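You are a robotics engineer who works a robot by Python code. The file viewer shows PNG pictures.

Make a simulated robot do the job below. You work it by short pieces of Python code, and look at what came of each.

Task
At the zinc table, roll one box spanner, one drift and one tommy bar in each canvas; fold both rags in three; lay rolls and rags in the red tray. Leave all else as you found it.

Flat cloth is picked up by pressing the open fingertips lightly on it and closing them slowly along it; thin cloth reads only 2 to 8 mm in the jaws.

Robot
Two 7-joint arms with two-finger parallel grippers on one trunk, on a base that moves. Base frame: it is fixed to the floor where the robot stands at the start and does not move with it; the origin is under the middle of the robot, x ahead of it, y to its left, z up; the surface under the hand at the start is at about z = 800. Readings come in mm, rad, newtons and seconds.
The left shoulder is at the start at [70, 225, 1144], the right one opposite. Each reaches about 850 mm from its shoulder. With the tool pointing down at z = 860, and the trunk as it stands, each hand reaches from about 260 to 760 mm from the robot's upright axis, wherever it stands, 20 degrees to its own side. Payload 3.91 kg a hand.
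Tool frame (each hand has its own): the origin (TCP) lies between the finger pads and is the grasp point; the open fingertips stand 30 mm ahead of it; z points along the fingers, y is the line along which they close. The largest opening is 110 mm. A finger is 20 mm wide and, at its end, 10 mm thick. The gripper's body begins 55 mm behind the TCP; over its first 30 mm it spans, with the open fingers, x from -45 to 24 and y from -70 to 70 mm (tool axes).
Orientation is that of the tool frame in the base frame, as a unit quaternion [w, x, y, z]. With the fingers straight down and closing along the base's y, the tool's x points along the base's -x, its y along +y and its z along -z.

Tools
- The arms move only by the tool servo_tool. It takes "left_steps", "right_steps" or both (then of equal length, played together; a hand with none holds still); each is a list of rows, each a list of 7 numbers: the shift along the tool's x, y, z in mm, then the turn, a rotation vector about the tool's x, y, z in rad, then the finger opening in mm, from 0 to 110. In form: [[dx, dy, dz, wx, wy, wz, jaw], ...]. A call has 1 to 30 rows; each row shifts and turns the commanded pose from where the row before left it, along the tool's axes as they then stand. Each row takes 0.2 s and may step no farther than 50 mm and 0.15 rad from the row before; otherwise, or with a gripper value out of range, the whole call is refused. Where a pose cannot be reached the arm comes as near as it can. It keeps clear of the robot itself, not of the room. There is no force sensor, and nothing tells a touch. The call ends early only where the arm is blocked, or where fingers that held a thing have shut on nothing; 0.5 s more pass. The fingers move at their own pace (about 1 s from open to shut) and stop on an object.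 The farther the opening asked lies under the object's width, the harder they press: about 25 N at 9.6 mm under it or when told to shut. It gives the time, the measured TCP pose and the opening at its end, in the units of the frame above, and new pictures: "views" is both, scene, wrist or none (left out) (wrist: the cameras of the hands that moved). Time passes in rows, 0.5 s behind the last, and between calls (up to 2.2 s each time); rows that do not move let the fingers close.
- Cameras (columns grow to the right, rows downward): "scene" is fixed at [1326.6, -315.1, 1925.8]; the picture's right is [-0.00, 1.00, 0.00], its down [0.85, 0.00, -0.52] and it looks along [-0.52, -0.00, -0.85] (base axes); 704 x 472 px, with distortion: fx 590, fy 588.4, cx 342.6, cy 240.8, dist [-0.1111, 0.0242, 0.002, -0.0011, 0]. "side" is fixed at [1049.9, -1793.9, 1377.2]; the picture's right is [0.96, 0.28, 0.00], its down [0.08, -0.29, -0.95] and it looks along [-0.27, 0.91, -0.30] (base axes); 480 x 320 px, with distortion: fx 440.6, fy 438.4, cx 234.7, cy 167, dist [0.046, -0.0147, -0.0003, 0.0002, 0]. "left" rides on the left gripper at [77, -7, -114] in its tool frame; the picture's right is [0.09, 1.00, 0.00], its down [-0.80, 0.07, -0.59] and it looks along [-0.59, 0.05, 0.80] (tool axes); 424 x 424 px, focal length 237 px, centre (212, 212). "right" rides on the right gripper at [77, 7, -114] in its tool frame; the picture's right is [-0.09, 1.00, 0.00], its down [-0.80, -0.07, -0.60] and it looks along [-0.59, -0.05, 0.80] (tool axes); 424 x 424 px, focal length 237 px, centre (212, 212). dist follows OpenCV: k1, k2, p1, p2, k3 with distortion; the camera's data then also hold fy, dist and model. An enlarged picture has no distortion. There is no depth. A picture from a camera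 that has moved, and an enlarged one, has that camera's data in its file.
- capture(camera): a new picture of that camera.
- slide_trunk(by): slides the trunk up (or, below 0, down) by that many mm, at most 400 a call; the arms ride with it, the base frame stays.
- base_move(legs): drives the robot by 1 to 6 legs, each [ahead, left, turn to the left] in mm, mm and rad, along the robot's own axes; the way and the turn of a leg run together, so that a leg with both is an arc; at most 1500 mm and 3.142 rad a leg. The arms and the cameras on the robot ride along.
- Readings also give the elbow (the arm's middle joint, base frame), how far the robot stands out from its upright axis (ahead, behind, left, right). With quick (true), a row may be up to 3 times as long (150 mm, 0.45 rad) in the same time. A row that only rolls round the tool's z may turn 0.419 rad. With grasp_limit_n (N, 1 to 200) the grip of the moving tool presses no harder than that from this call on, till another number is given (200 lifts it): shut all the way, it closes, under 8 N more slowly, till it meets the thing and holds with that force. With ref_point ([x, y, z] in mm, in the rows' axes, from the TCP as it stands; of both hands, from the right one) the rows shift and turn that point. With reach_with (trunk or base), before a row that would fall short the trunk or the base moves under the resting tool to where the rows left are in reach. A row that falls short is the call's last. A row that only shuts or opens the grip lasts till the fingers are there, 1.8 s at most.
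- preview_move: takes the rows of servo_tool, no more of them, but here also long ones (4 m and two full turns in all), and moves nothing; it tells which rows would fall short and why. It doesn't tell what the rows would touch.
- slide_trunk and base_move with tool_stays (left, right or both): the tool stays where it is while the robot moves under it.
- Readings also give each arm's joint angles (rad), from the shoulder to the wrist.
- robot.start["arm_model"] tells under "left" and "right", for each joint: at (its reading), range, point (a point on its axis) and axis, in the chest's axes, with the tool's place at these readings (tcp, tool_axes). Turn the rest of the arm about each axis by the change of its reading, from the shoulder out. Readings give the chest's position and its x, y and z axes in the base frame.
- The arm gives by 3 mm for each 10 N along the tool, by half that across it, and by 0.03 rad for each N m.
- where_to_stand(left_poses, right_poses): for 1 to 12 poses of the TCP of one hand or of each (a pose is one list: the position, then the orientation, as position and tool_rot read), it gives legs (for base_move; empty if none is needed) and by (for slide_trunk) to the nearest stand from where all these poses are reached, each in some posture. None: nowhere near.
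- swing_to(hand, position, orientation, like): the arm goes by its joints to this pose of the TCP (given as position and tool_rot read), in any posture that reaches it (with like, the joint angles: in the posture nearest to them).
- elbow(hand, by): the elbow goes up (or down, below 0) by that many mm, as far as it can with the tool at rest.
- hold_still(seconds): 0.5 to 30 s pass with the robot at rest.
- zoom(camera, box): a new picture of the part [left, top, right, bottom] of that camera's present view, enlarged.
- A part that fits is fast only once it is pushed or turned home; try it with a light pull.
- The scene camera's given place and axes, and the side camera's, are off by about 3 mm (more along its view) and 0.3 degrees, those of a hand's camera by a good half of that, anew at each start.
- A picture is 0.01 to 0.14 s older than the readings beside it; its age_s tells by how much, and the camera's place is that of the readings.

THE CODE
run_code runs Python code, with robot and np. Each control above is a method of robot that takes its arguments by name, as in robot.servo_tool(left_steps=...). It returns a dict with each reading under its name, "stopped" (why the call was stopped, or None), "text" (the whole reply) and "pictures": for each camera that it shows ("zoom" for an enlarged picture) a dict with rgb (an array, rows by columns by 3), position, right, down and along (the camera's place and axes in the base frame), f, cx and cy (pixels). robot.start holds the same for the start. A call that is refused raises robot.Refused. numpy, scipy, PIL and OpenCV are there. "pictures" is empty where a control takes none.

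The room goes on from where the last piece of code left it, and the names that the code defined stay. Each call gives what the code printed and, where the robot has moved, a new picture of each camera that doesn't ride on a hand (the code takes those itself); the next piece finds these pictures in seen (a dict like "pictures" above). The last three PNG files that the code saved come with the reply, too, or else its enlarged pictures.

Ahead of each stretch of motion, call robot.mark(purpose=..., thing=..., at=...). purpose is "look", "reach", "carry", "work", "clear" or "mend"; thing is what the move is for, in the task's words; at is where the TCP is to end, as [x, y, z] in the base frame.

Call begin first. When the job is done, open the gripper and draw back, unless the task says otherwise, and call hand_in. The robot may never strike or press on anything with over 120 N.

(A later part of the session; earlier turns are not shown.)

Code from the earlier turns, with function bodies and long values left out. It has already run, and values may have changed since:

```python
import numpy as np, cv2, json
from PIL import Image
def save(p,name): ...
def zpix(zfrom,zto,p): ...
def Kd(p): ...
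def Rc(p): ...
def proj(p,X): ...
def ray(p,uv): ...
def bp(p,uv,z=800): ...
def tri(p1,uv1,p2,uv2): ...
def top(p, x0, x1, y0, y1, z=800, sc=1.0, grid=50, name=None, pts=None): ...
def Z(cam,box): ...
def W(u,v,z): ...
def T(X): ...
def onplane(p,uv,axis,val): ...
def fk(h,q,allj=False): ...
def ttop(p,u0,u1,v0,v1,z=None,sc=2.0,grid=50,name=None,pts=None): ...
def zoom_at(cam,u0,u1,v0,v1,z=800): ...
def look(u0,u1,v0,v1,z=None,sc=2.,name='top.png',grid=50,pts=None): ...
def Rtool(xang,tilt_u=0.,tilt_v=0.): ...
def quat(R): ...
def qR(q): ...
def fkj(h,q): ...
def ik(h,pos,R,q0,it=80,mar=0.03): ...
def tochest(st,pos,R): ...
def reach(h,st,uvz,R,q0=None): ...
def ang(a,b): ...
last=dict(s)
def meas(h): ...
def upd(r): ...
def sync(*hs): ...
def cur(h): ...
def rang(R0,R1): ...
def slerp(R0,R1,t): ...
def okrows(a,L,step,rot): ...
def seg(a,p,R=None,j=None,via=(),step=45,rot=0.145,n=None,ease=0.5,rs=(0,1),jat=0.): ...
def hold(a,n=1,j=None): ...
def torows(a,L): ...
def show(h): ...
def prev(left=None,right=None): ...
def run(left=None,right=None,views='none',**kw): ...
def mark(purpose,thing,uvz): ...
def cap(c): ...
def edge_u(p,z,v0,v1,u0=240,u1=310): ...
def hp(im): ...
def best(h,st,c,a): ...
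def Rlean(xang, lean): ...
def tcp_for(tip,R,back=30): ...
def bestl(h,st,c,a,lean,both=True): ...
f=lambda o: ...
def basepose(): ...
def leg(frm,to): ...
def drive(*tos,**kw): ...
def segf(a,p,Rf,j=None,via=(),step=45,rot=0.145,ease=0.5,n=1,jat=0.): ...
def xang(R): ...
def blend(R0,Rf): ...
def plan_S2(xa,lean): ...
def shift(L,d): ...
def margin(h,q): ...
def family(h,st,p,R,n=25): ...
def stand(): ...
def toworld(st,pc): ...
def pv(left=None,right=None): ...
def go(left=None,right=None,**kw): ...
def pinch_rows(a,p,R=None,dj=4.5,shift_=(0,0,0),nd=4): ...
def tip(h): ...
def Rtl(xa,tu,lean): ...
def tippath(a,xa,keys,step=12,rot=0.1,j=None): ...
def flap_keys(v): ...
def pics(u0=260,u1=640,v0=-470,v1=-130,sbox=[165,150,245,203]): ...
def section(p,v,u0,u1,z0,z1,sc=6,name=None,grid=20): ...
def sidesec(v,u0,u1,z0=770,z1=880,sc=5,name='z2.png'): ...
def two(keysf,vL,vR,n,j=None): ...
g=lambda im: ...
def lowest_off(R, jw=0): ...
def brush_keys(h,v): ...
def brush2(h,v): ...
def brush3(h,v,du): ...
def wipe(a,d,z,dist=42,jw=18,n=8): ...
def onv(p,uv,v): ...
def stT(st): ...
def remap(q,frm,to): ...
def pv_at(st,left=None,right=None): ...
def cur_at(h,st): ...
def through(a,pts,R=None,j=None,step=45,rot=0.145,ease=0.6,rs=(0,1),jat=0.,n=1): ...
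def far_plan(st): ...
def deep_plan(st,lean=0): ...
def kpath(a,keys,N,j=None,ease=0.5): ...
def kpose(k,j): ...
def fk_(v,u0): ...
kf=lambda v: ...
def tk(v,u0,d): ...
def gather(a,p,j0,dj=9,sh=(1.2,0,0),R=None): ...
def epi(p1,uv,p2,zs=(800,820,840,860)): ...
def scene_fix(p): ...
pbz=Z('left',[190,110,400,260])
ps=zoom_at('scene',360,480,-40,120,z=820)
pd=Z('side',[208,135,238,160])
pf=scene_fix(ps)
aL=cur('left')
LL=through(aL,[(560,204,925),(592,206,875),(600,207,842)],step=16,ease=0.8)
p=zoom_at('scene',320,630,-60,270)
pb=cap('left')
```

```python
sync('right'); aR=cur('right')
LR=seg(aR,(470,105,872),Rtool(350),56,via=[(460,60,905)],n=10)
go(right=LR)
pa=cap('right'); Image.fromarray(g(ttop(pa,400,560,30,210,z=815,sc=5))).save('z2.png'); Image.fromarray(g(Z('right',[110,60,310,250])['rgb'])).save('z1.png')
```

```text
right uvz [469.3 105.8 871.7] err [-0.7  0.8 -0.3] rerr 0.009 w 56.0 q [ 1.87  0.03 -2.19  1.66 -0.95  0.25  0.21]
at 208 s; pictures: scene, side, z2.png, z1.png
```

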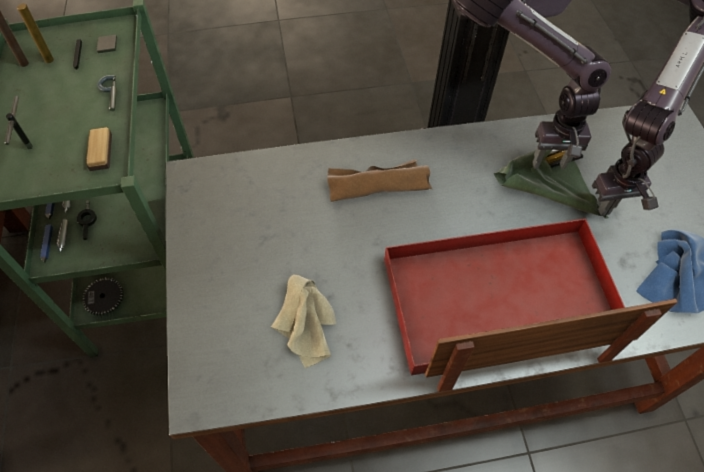

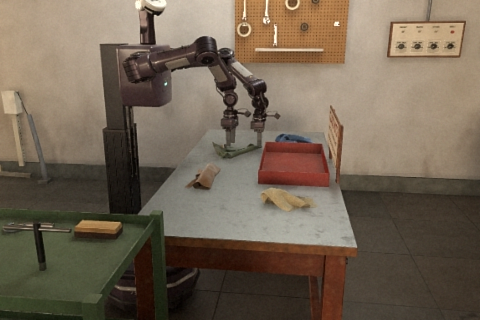

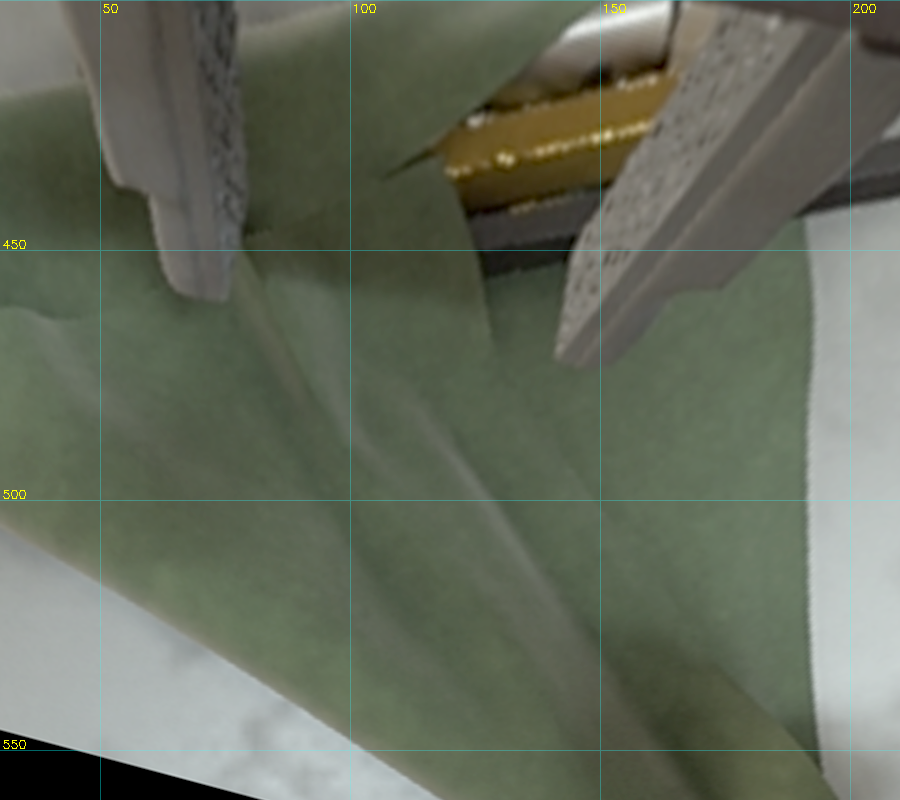

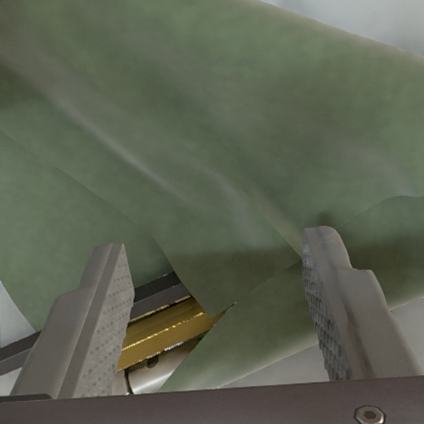

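```python
sync('right'); aR=cur('right')
LR=seg(aR,(488,112,835.5),Rtool(395),50,via=[(486,111,865)],n=6); q=LR[-1]; LR+=hold(q,1)
for i,j in enumerate([43,36,29,22,15,8,0]): LR.append((q[0]+np.array([0.8,-0.9,0])*(i+1),q[1],j))
LR+=hold(LR[-1],2)
go(right=LR)
if last['right_width']>0.8:
    aR=cur('right')
    LR=through(aR,[(505,90,865),(545,55,890),(585,45,880)],Rtool(330),step=18)
    go(right=LR)
p=zoom_at('scene',320,630,-60,270); Image.fromarray(g(p['rgb'])).save('z2.png')
sidesec(0,330,640,z0=770,z1=900,sc=3.2,name='z3.png');
```

```text
right uvz [493.5 105.6 835.9] err [-0.1 -0.1  0.4] rerr 0.005 w 2.1 q [ 1.79 -0.01 -2.26  1.52 -0.89  0.25 -0.64]
right uvz [584.8  48.7 879.7] err [-0.2  3.7 -0.3] rerr 0.020 w 2.1 q [ 1.73  0.14 -2.09  1.26 -1.12  0.3   0.09]
at 214 s; pictures: scene, side, z2.png, z3.png
```

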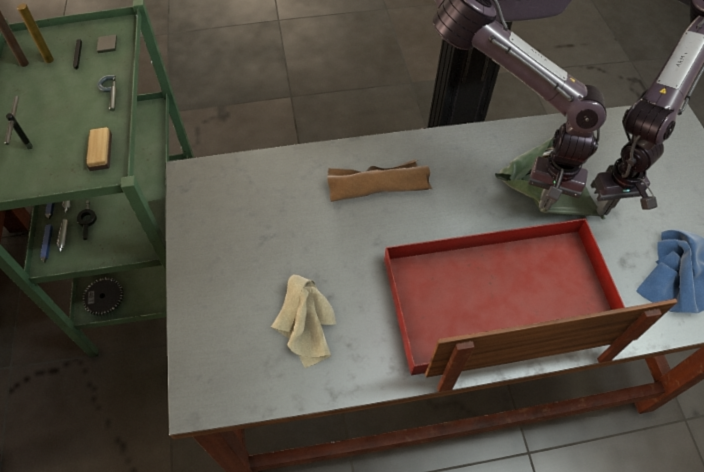

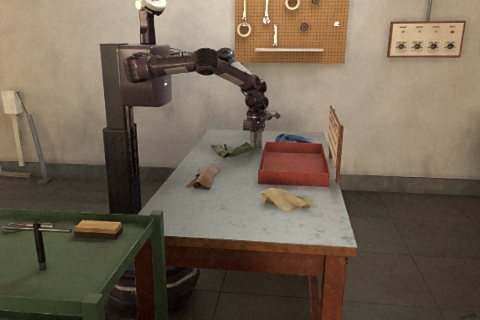

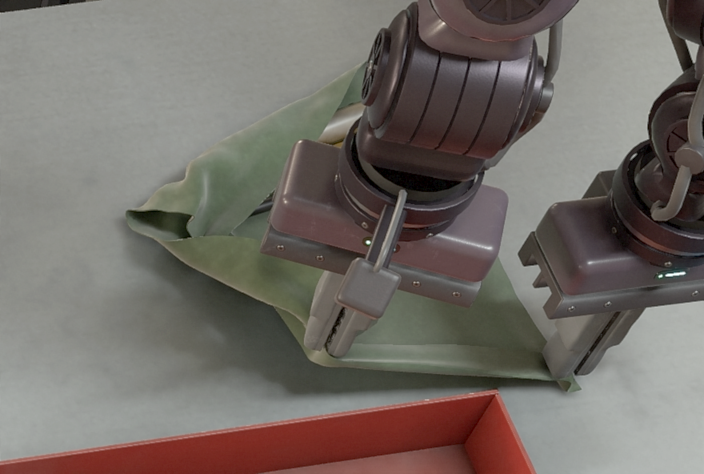

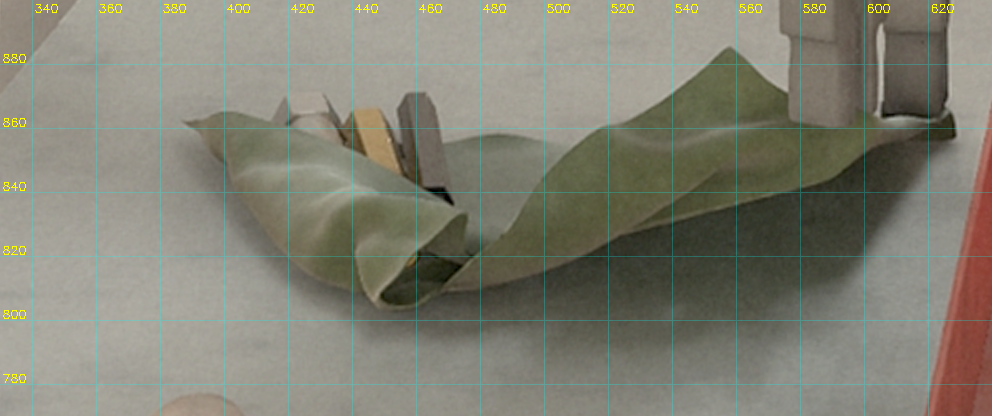

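```python
aL=cur('left'); aR=cur('right')
LL=hold(aL,2,24); LL+=seg(LL[-1],(540,330,900),Rtool(45),via=[(600,215,890)],n=9)
LR=hold(aR,6)+seg(aR,(590,40,842),Rtool(430),n=12)
LR+=hold(LR[-1],2,26)+[]; LR+=seg(LR[-1],(560,-50,900),Rtool(380),via=[(590,30,890)],n=7)
go(LL,LR)
p=zoom_at('scene',320,640,-60,270); Image.fromarray(g(ttop(p,320,640,-60,270,z=800,sc=3))).save('z2.png')
sidesec(0,330,640,z0=770,z1=900,sc=3.2,name='z3.png');
```

```text
left uvz [540.3 330.7 899.1] err [ 0.3  0.7 -0.9] rerr 0.007 w 24.1 q [ 1.78  0.77 -2.04  1.65 -1.23  0.13  0.09]
right uvz [560.1 -50.6 899.6] err [ 0.1 -0.6 -0.4] rerr 0.005 w 26.0 q [ 1.77  0.48 -2.04  1.53 -1.2   0.19 -0.88]
at 221 s; pictures: scene, side, z2.png, z3.png
```

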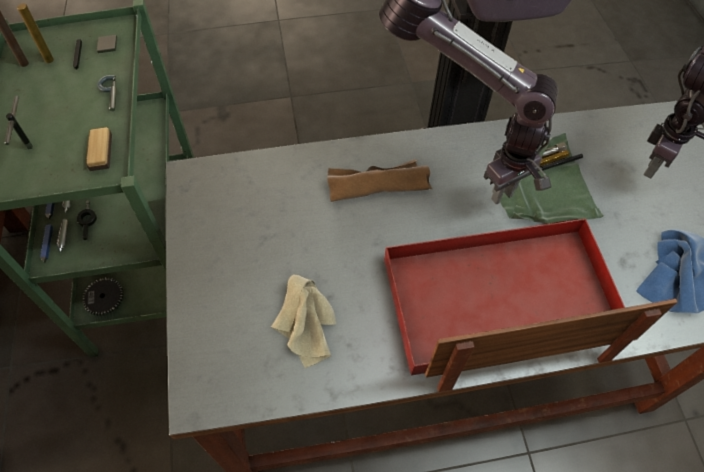

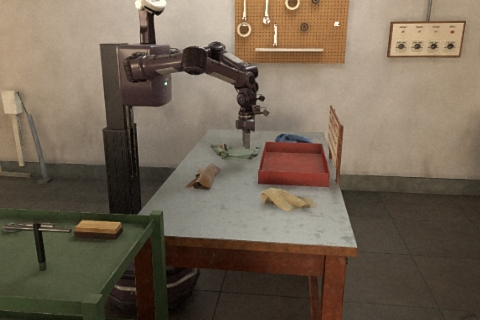

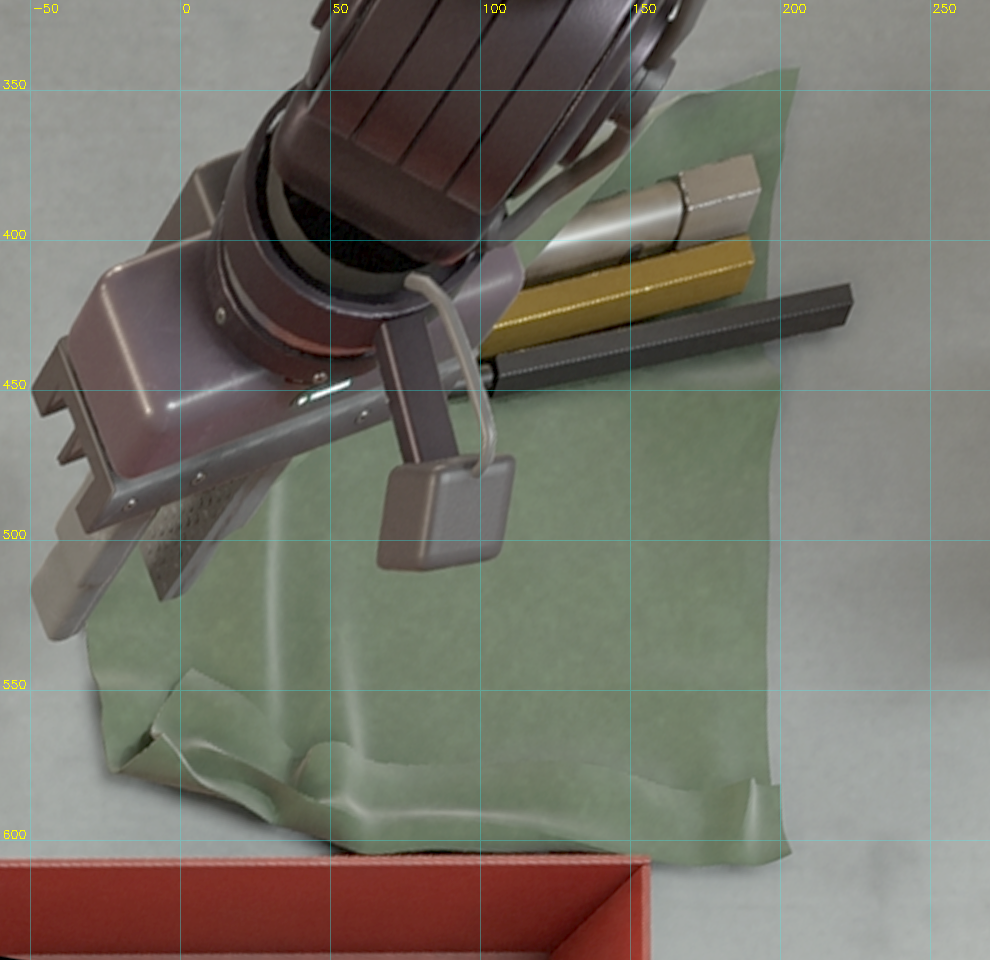

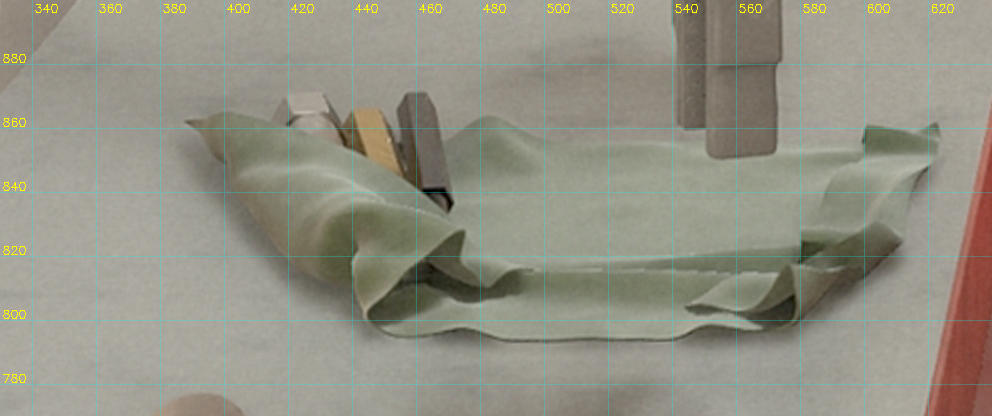

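```python
pa=cap('right'); Image.fromarray(g(ttop(pa,380,620,-70,170,z=808,sc=4))).save('z2.png'); Image.fromarray(g(cv2.resize(pa['rgb'],None,fx=2,fy=2,interpolation=cv2.INTER_CUBIC))).save('z1.png')
pd=Z('side',[210,138,236,162]); Image.fromarray(g(pd['rgb'])).save('z3.png')
```

```text
at 221 s; pictures: z2.png, z1.png, z3.png
```

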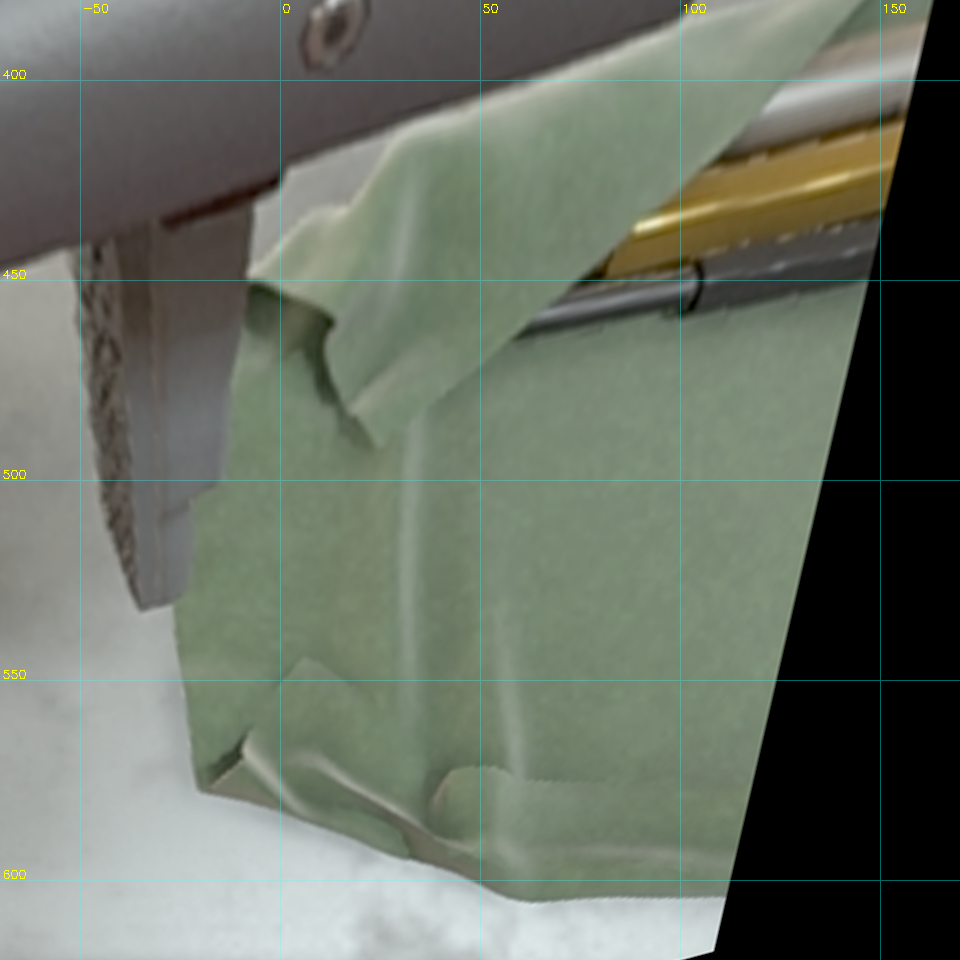

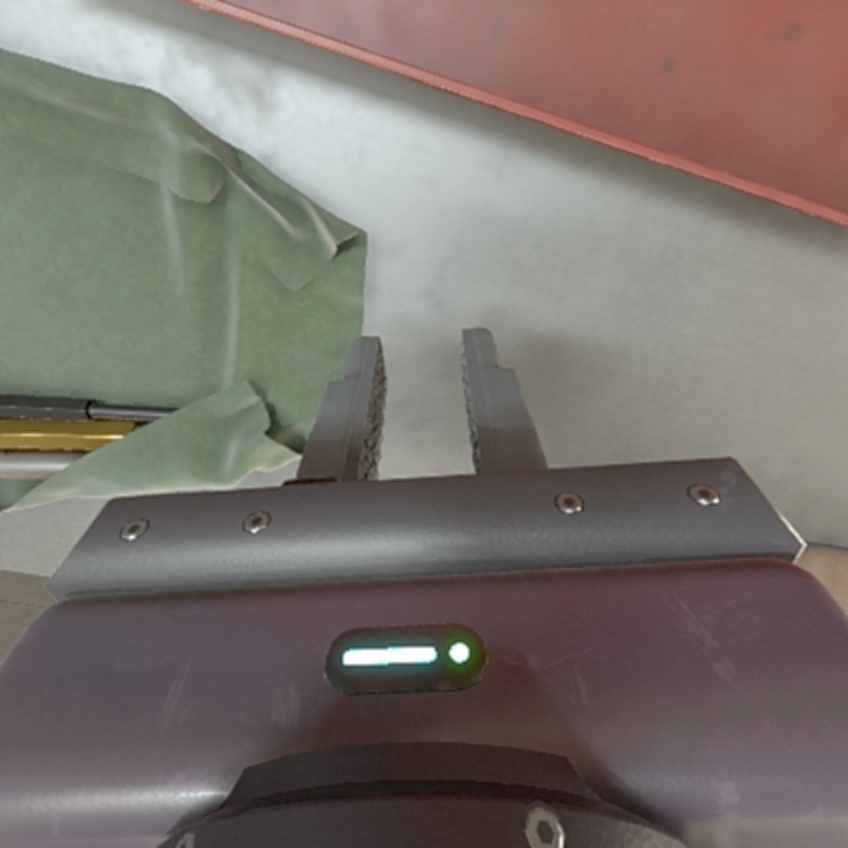

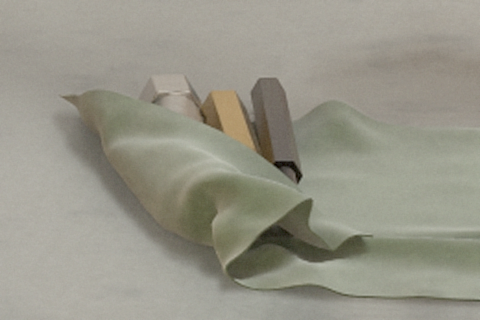

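```python
sync(); aR=cur('right'); aL=cur('left')
LR=seg(aR,(481,20,862),Rtool(285),34,via=[(510,0,895)],n=12)
LR+=seg(LR[-1],(481,20,834.5),step=12,ease=0.9); q=LR[-1]; LR+=hold(q,1)
for i,j in enumerate([28,22,16,10,5,0]): LR.append((q[0]+np.array([-1.2,0,0])*(i+1),q[1],j))
LR+=hold(LR[-1],2)
go(right=LR)
Image.fromarray(g(Z('right',[110,60,310,250])['rgb'])).save('z1.png')
if last['right_width']>0.8:
    aR=cur('right')
    LR=through(aR,[(462,14,868),(420,-2,890),(365,-12,880),(342,-14,845)],Rtl(275,0,-20),step=18)
    LL=seg(aL,(420,275,880),Rtool(-10),0,n=len(LR))
    go(LL,LR)
p=zoom_at('scene',300,640,-60,270); Image.fromarray(g(ttop(p,300,640,-60,270,z=803,sc=3))).save('z2.png')
```

```text
right uvz [473.8  20.3 834. ] err [-0.   0.3 -0.5] rerr 0.009 w 1.7 q [ 1.55  0.4  -1.92  1.7  -1.22 -0.06  1.03]
left uvz [419.6 274.5 880.6] err [-0.4 -0.5  0.6] rerr 0.011 w 0.0 q [ 1.82  0.79 -2.12  2.11 -1.17 -0.04 -0.48]
right uvz [341.6 -13.7 845. ] err [-0.4  0.3  0. ] rerr 0.008 w 1.7 q [ 1.43  0.96 -1.92  2.26 -0.93 -0.2   1.08]
at 230 s; pictures: scene, side, z1.png, z2.png
```

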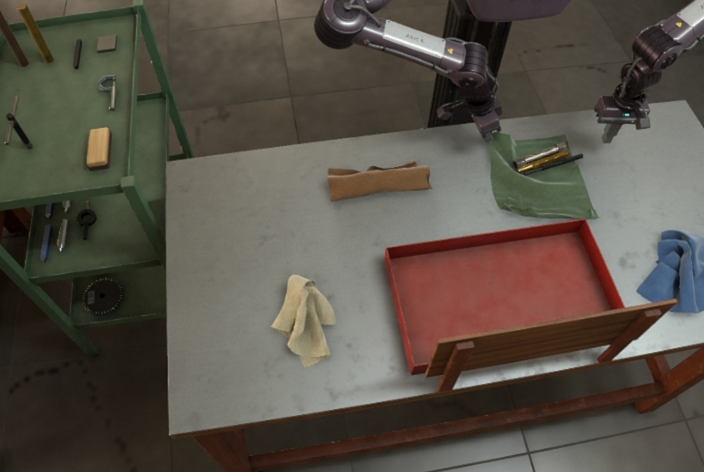

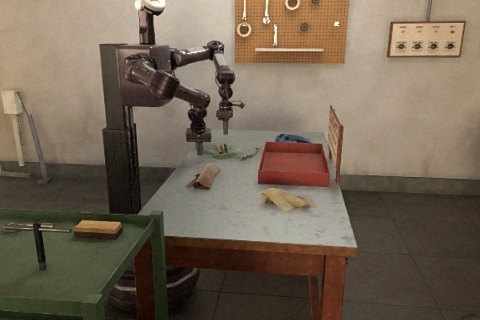

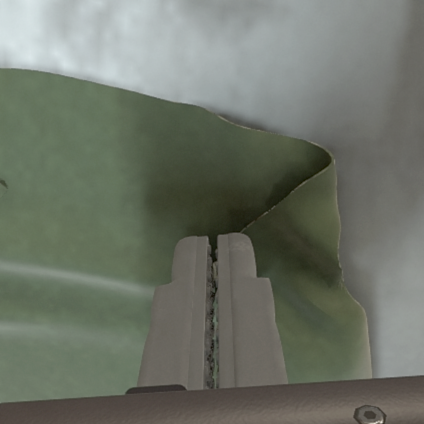

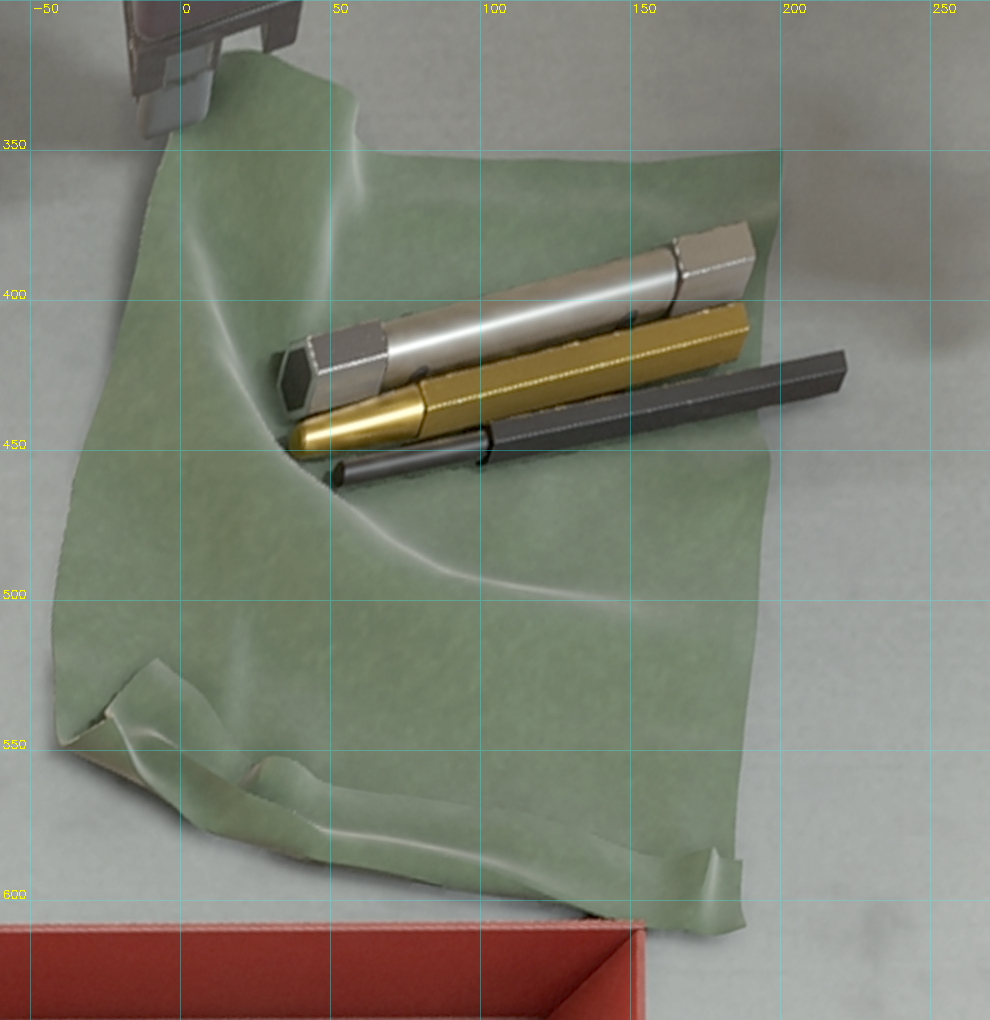

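```python
sync('left'); aL=cur('left')
LL=seg(aL,(439.5,156,862),Rtool(101),20,via=[(435,190,890)],n=12)
mark('mend','tommy bar',(439.5,156,832))
go(LL)
pb=cap('left'); Image.fromarray(g(ttop(pb,360,490,60,250,z=809,sc=6,grid=10))).save('z1.png')
```

```text
left uvz [440.3 156.  861.7] err [ 0.8  0.  -0.3] rerr 0.007 w 20.0 q [ 1.6   0.43 -1.91  1.86 -1.25 -0.06  1.61]
at 233 s; pictures: scene, side, z1.png
```

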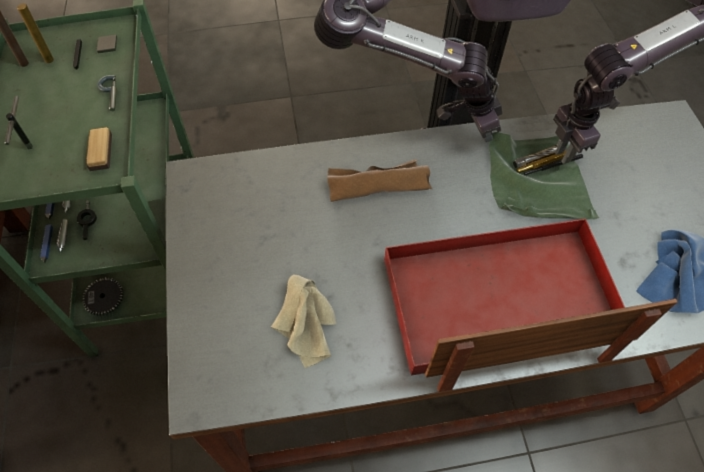

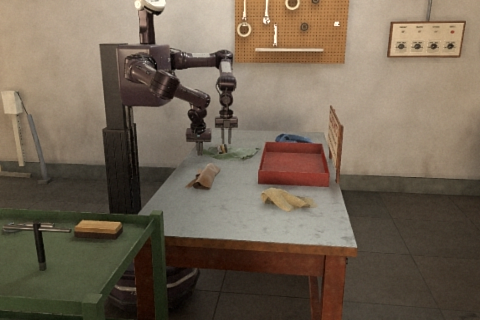

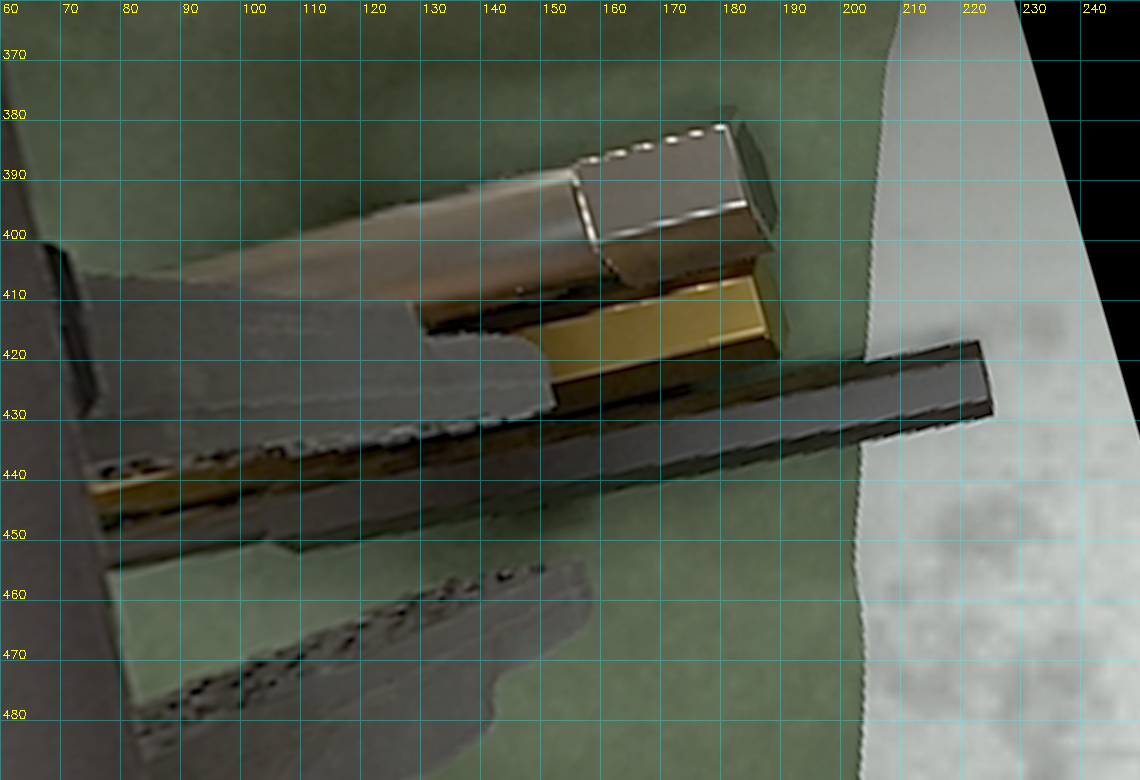

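```python
sync('left'); aL=cur('left')
LL=seg(aL,(425,215.5,832),Rtool(101.5),26,via=[(425,215,866)],step=18,ease=0.9); LL+=hold(LL[-1],1)+hold(LL[-1],2,0)
LL+=through(LL[-1],[(432,216,838),(455,205,852),(480,170,852),(484.6,158.7,843)],Rtool(85),step=12)
go(LL)
p=zoom_at('scene',340,540,-40,240); Image.fromarray(g(ttop(p,340,540,-40,240,z=803,sc=3.5))).save('z2.png')
sidesec(0,380,560,z0=780,z1=900,sc=5,name='z3.png');
```

```text
left uvz [483.7 159.4 843.5] err [-0.9  0.7  0.5] rerr 0.004 w 13.0 q [ 1.6   0.38 -1.96  1.68 -1.2  -0.02  1.21]
at 239 s; pictures: scene, side, z2.png, z3.png
```

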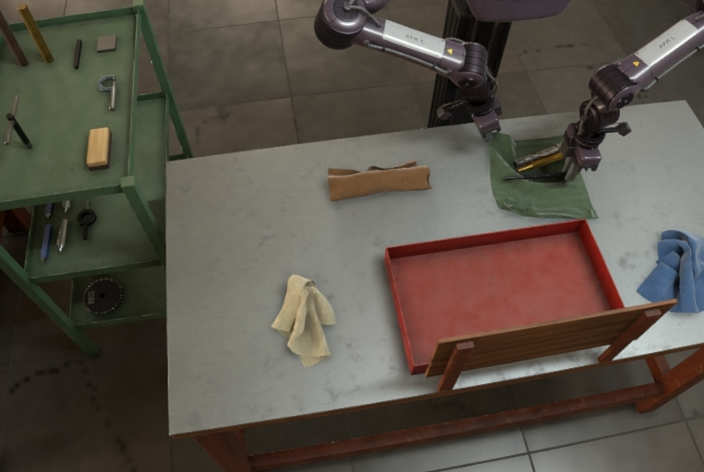

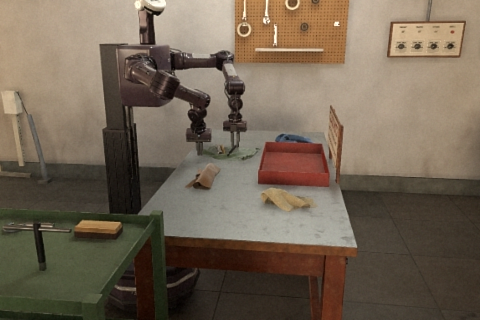

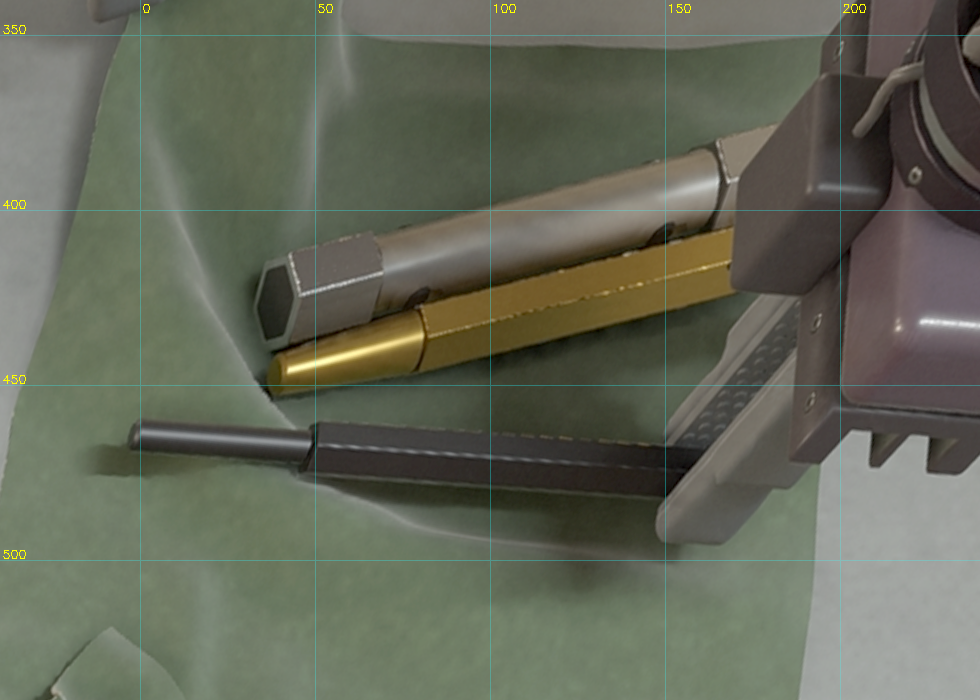

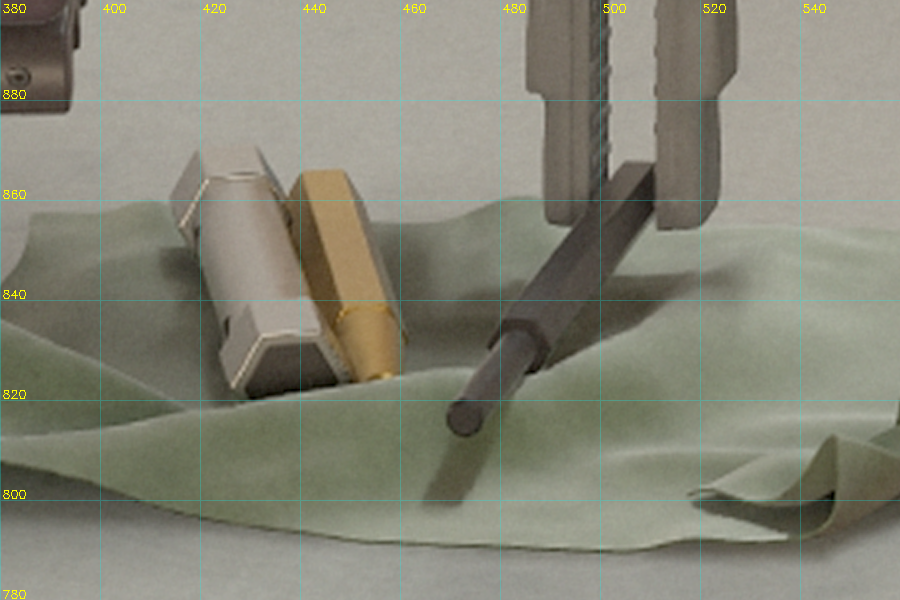

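```python
aL=cur('left'); aR=cur('right')
LL=seg(aL,(485.5,158.7,833),n=3); LL+=hold(LL[-1],2,22)
LL+=seg(LL[-1],(413.5,120,866),Rtool(104),60,via=[(485,158,885),(425,125,890)],n=9,jat=0.3)
LR=seg(aR,(348,-20,835),n=5)
go(LL,LR)
pb=cap('left'); Image.fromarray(g(ttop(pb,350,500,30,230,z=811,sc=5,grid=10))).save('z1.png')
```

```text
left uvz [413.2 120.  866.9] err [-0.3  0.   0.9] rerr 0.004 w 60.1 q [ 1.63  0.31 -1.91  1.9  -1.25 -0.06  1.81]
right uvz [347.6 -19.6 834.6] err [-0.4  0.4 -0.4] rerr 0.005 w 1.7 q [ 1.41  0.97 -1.93  2.22 -0.91 -0.2   1.03]
at 243 s; pictures: scene, side, z1.png
```

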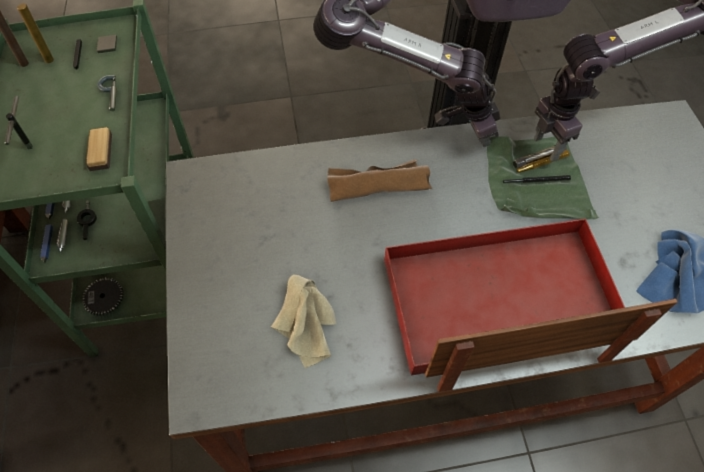

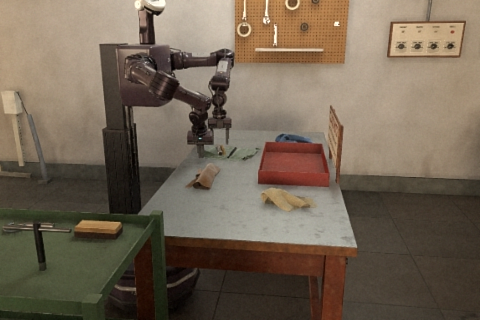

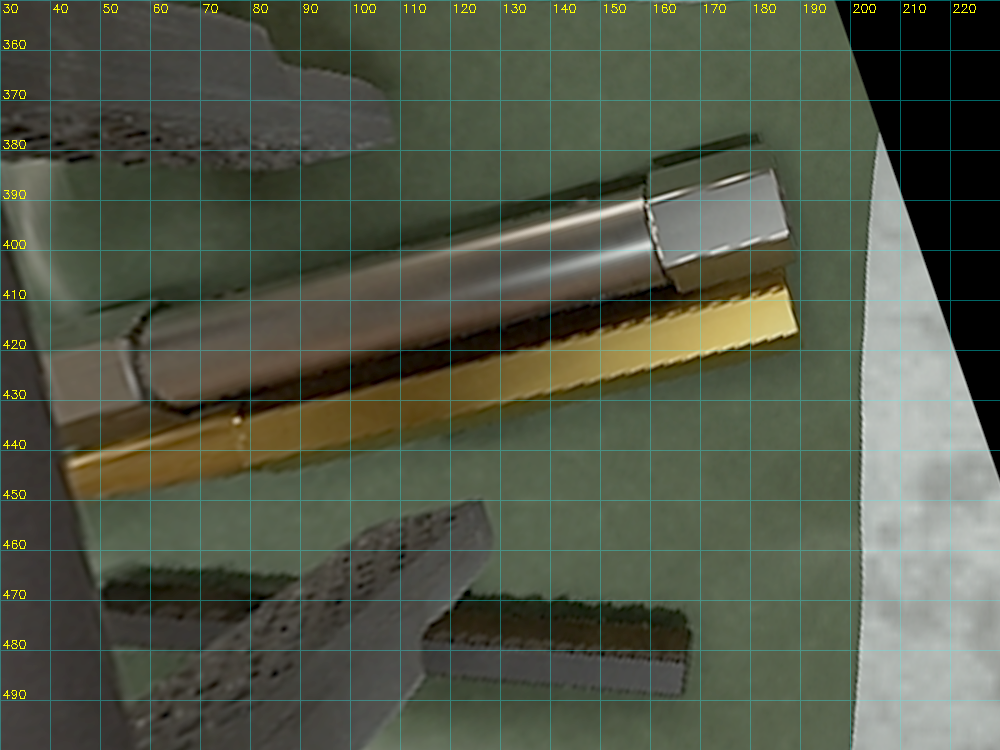

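```python
sync('left'); aL=cur('left')
LL=seg(aL,(416.5,118,832.5),Rtool(103.5),52,step=14,ease=0.9); LL+=hold(LL[-1],1)+hold(LL[-1],2,0)
go(LL)
aL=cur('left')
LL=seg(aL,aL[0]+[0,0,7],n=4,ease=0); LL+=seg(LL[-1],(437.5,90,840),Rtool(85),n=8,ease=0.9); LL+=seg(LL[-1],(437.5,90,833.5),n=2)
go(LL)
p=zoom_at('scene',320,540,-40,240); Image.fromarray(g(ttop(p,320,540,-40,240,z=803,sc=3.5))).save('z2.png')
sidesec(10,380,560,z0=780,z1=900,sc=5,name='z3.png');
```

```text
left uvz [416.6 117.4 833.2] err [ 0.1 -0.6  0.7] rerr 0.003 w 36.0 q [ 1.56  0.29 -1.96  1.83 -1.2  -0.11  1.76]
left uvz [437.5  89.3 833.6] err [ 0.  -0.7  0.1] rerr 0.001 w 35.8 q [ 1.6   0.18 -1.99  1.7  -1.16 -0.03  1.43]
at 253 s; pictures: scene, side, z2.png, z3.png
```

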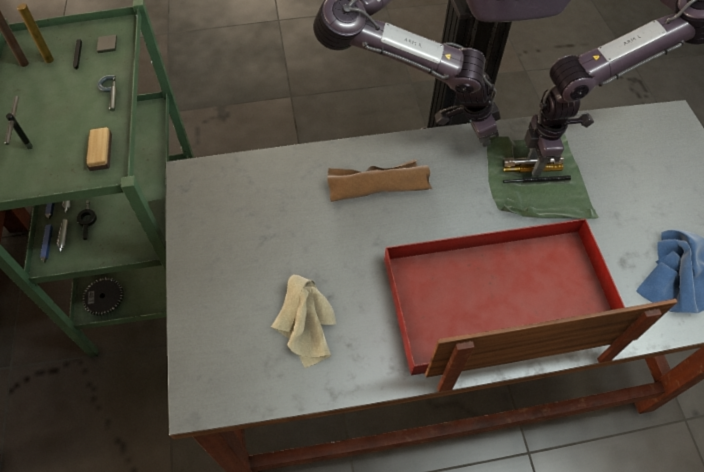

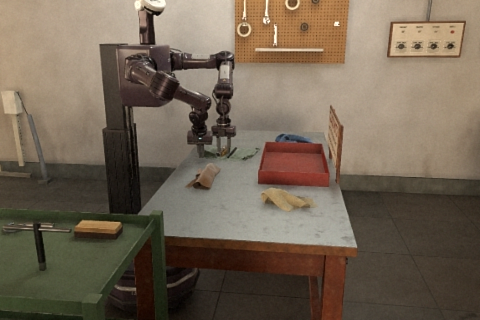

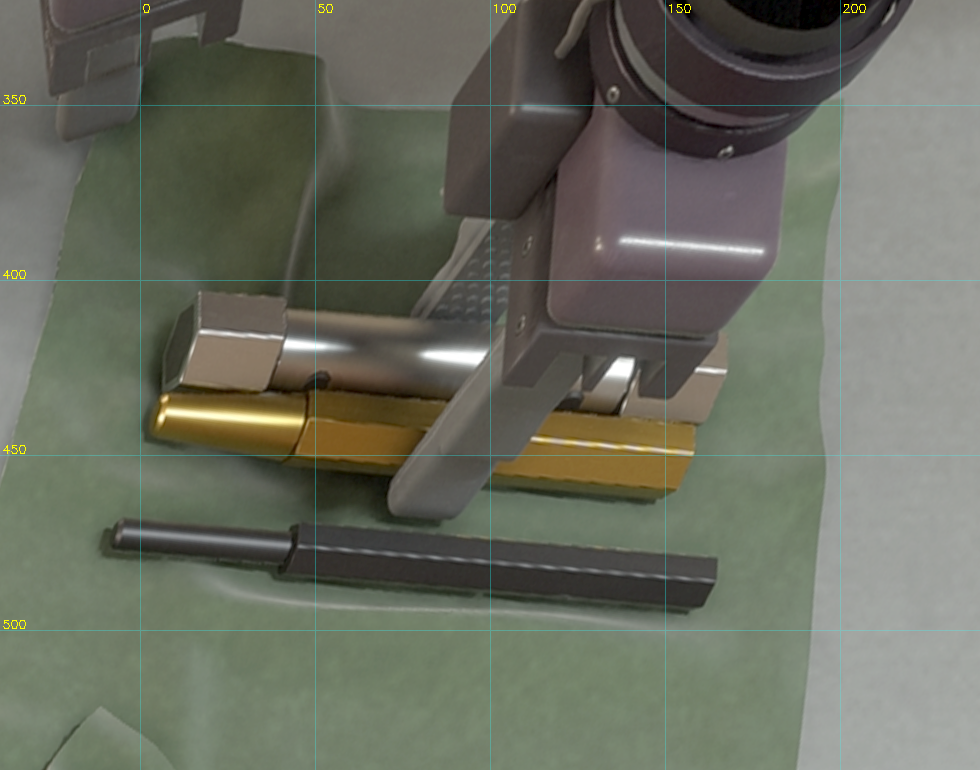

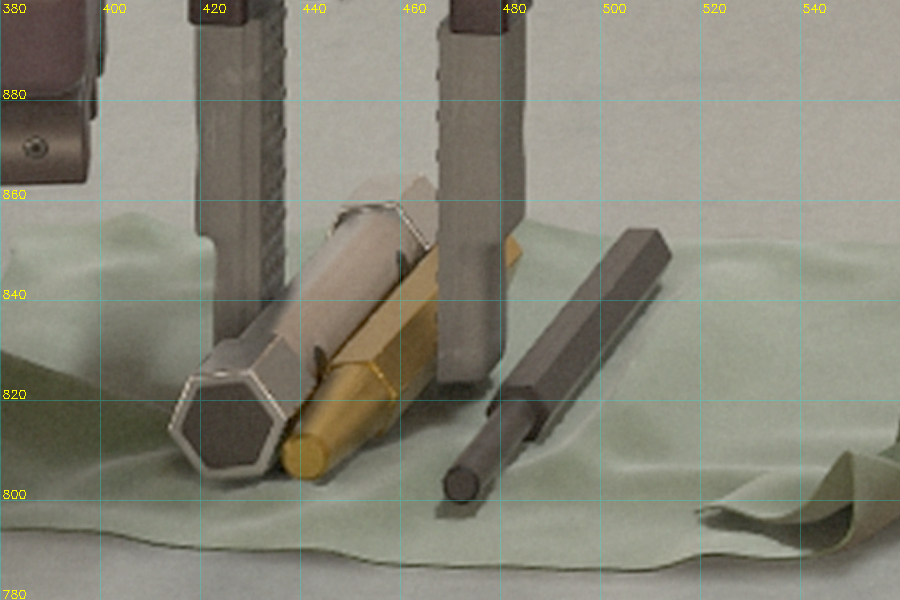

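```python
aL=cur('left')
LL=hold(aL,2,42); LL+=seg(LL[-1],(481,97,860),j=21,via=[(437.5,90,880),(478,97,880)],n=7,jat=0.4)
go(LL)
pb=cap('left'); Image.fromarray(g(ttop(pb,390,520,20,220,z=810,sc=5,grid=10))).save('z1.png')
```

```text
left uvz [480.8  97.  859.6] err [-0.2  0.  -0.4] rerr 0.004 w 20.7 q [ 1.65  0.18 -1.97  1.59 -1.18  0.06  1.32]
at 258 s; pictures: scene, side, z1.png
```

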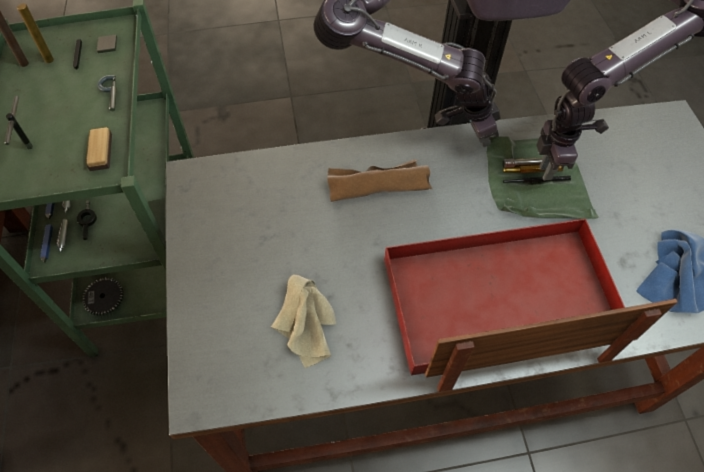

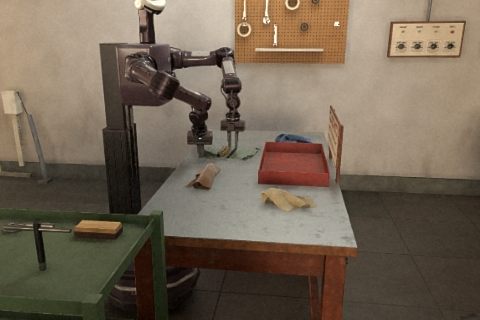

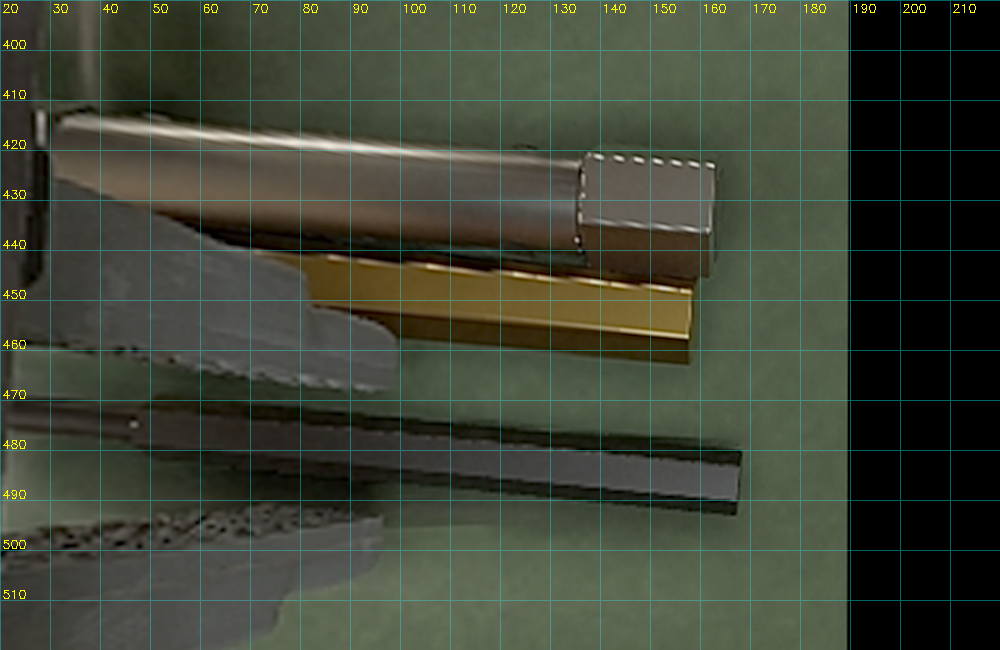

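```python
sync('left'); aL=cur('left')
LL=seg(aL,(481,97,832.3),step=12,ease=0.9); LL+=hold(LL[-1],1)+hold(LL[-1],2,0)
LL+=through(LL[-1],[(480,97,852),(462,99,863),(445.8,100,859),(445.5,100,855)],step=9)
LL+=hold(LL[-1],1)+hold(LL[-1],2,19)
go(LL)
aL=cur('left')
LL=seg(aL,(374,165,856),Rtool(88),28,via=[(445,100,895),(380,160,890)],n=8,jat=0.4)
go(LL)
p=zoom_at('scene',300,640,-60,240); Image.fromarray(g(ttop(p,300,640,-60,240,z=803,sc=3))).save('z2.png')
sidesec(10,340,520,z0=780,z1=900,sc=5,name='z3.png');
pb=cap('left'); Image.fromarray(g(ttop(pb,320,500,60,240,z=801,sc=4))).save('z1.png')
```

```text
left uvz [445.1  99.7 855.1] err [-0.4 -0.3  0.1] rerr 0.005 w 19.0 q [ 1.66  0.21 -1.97  1.74 -1.18  0.02  1.43]
left uvz [373.1 165.2 856.2] err [-0.9  0.2  0.2] rerr 0.005 w 27.9 q [ 1.64  0.44 -2.    2.09 -1.19 -0.14  1.57]
at 265 s; pictures: scene, side, z2.png, z3.png, z1.png
```

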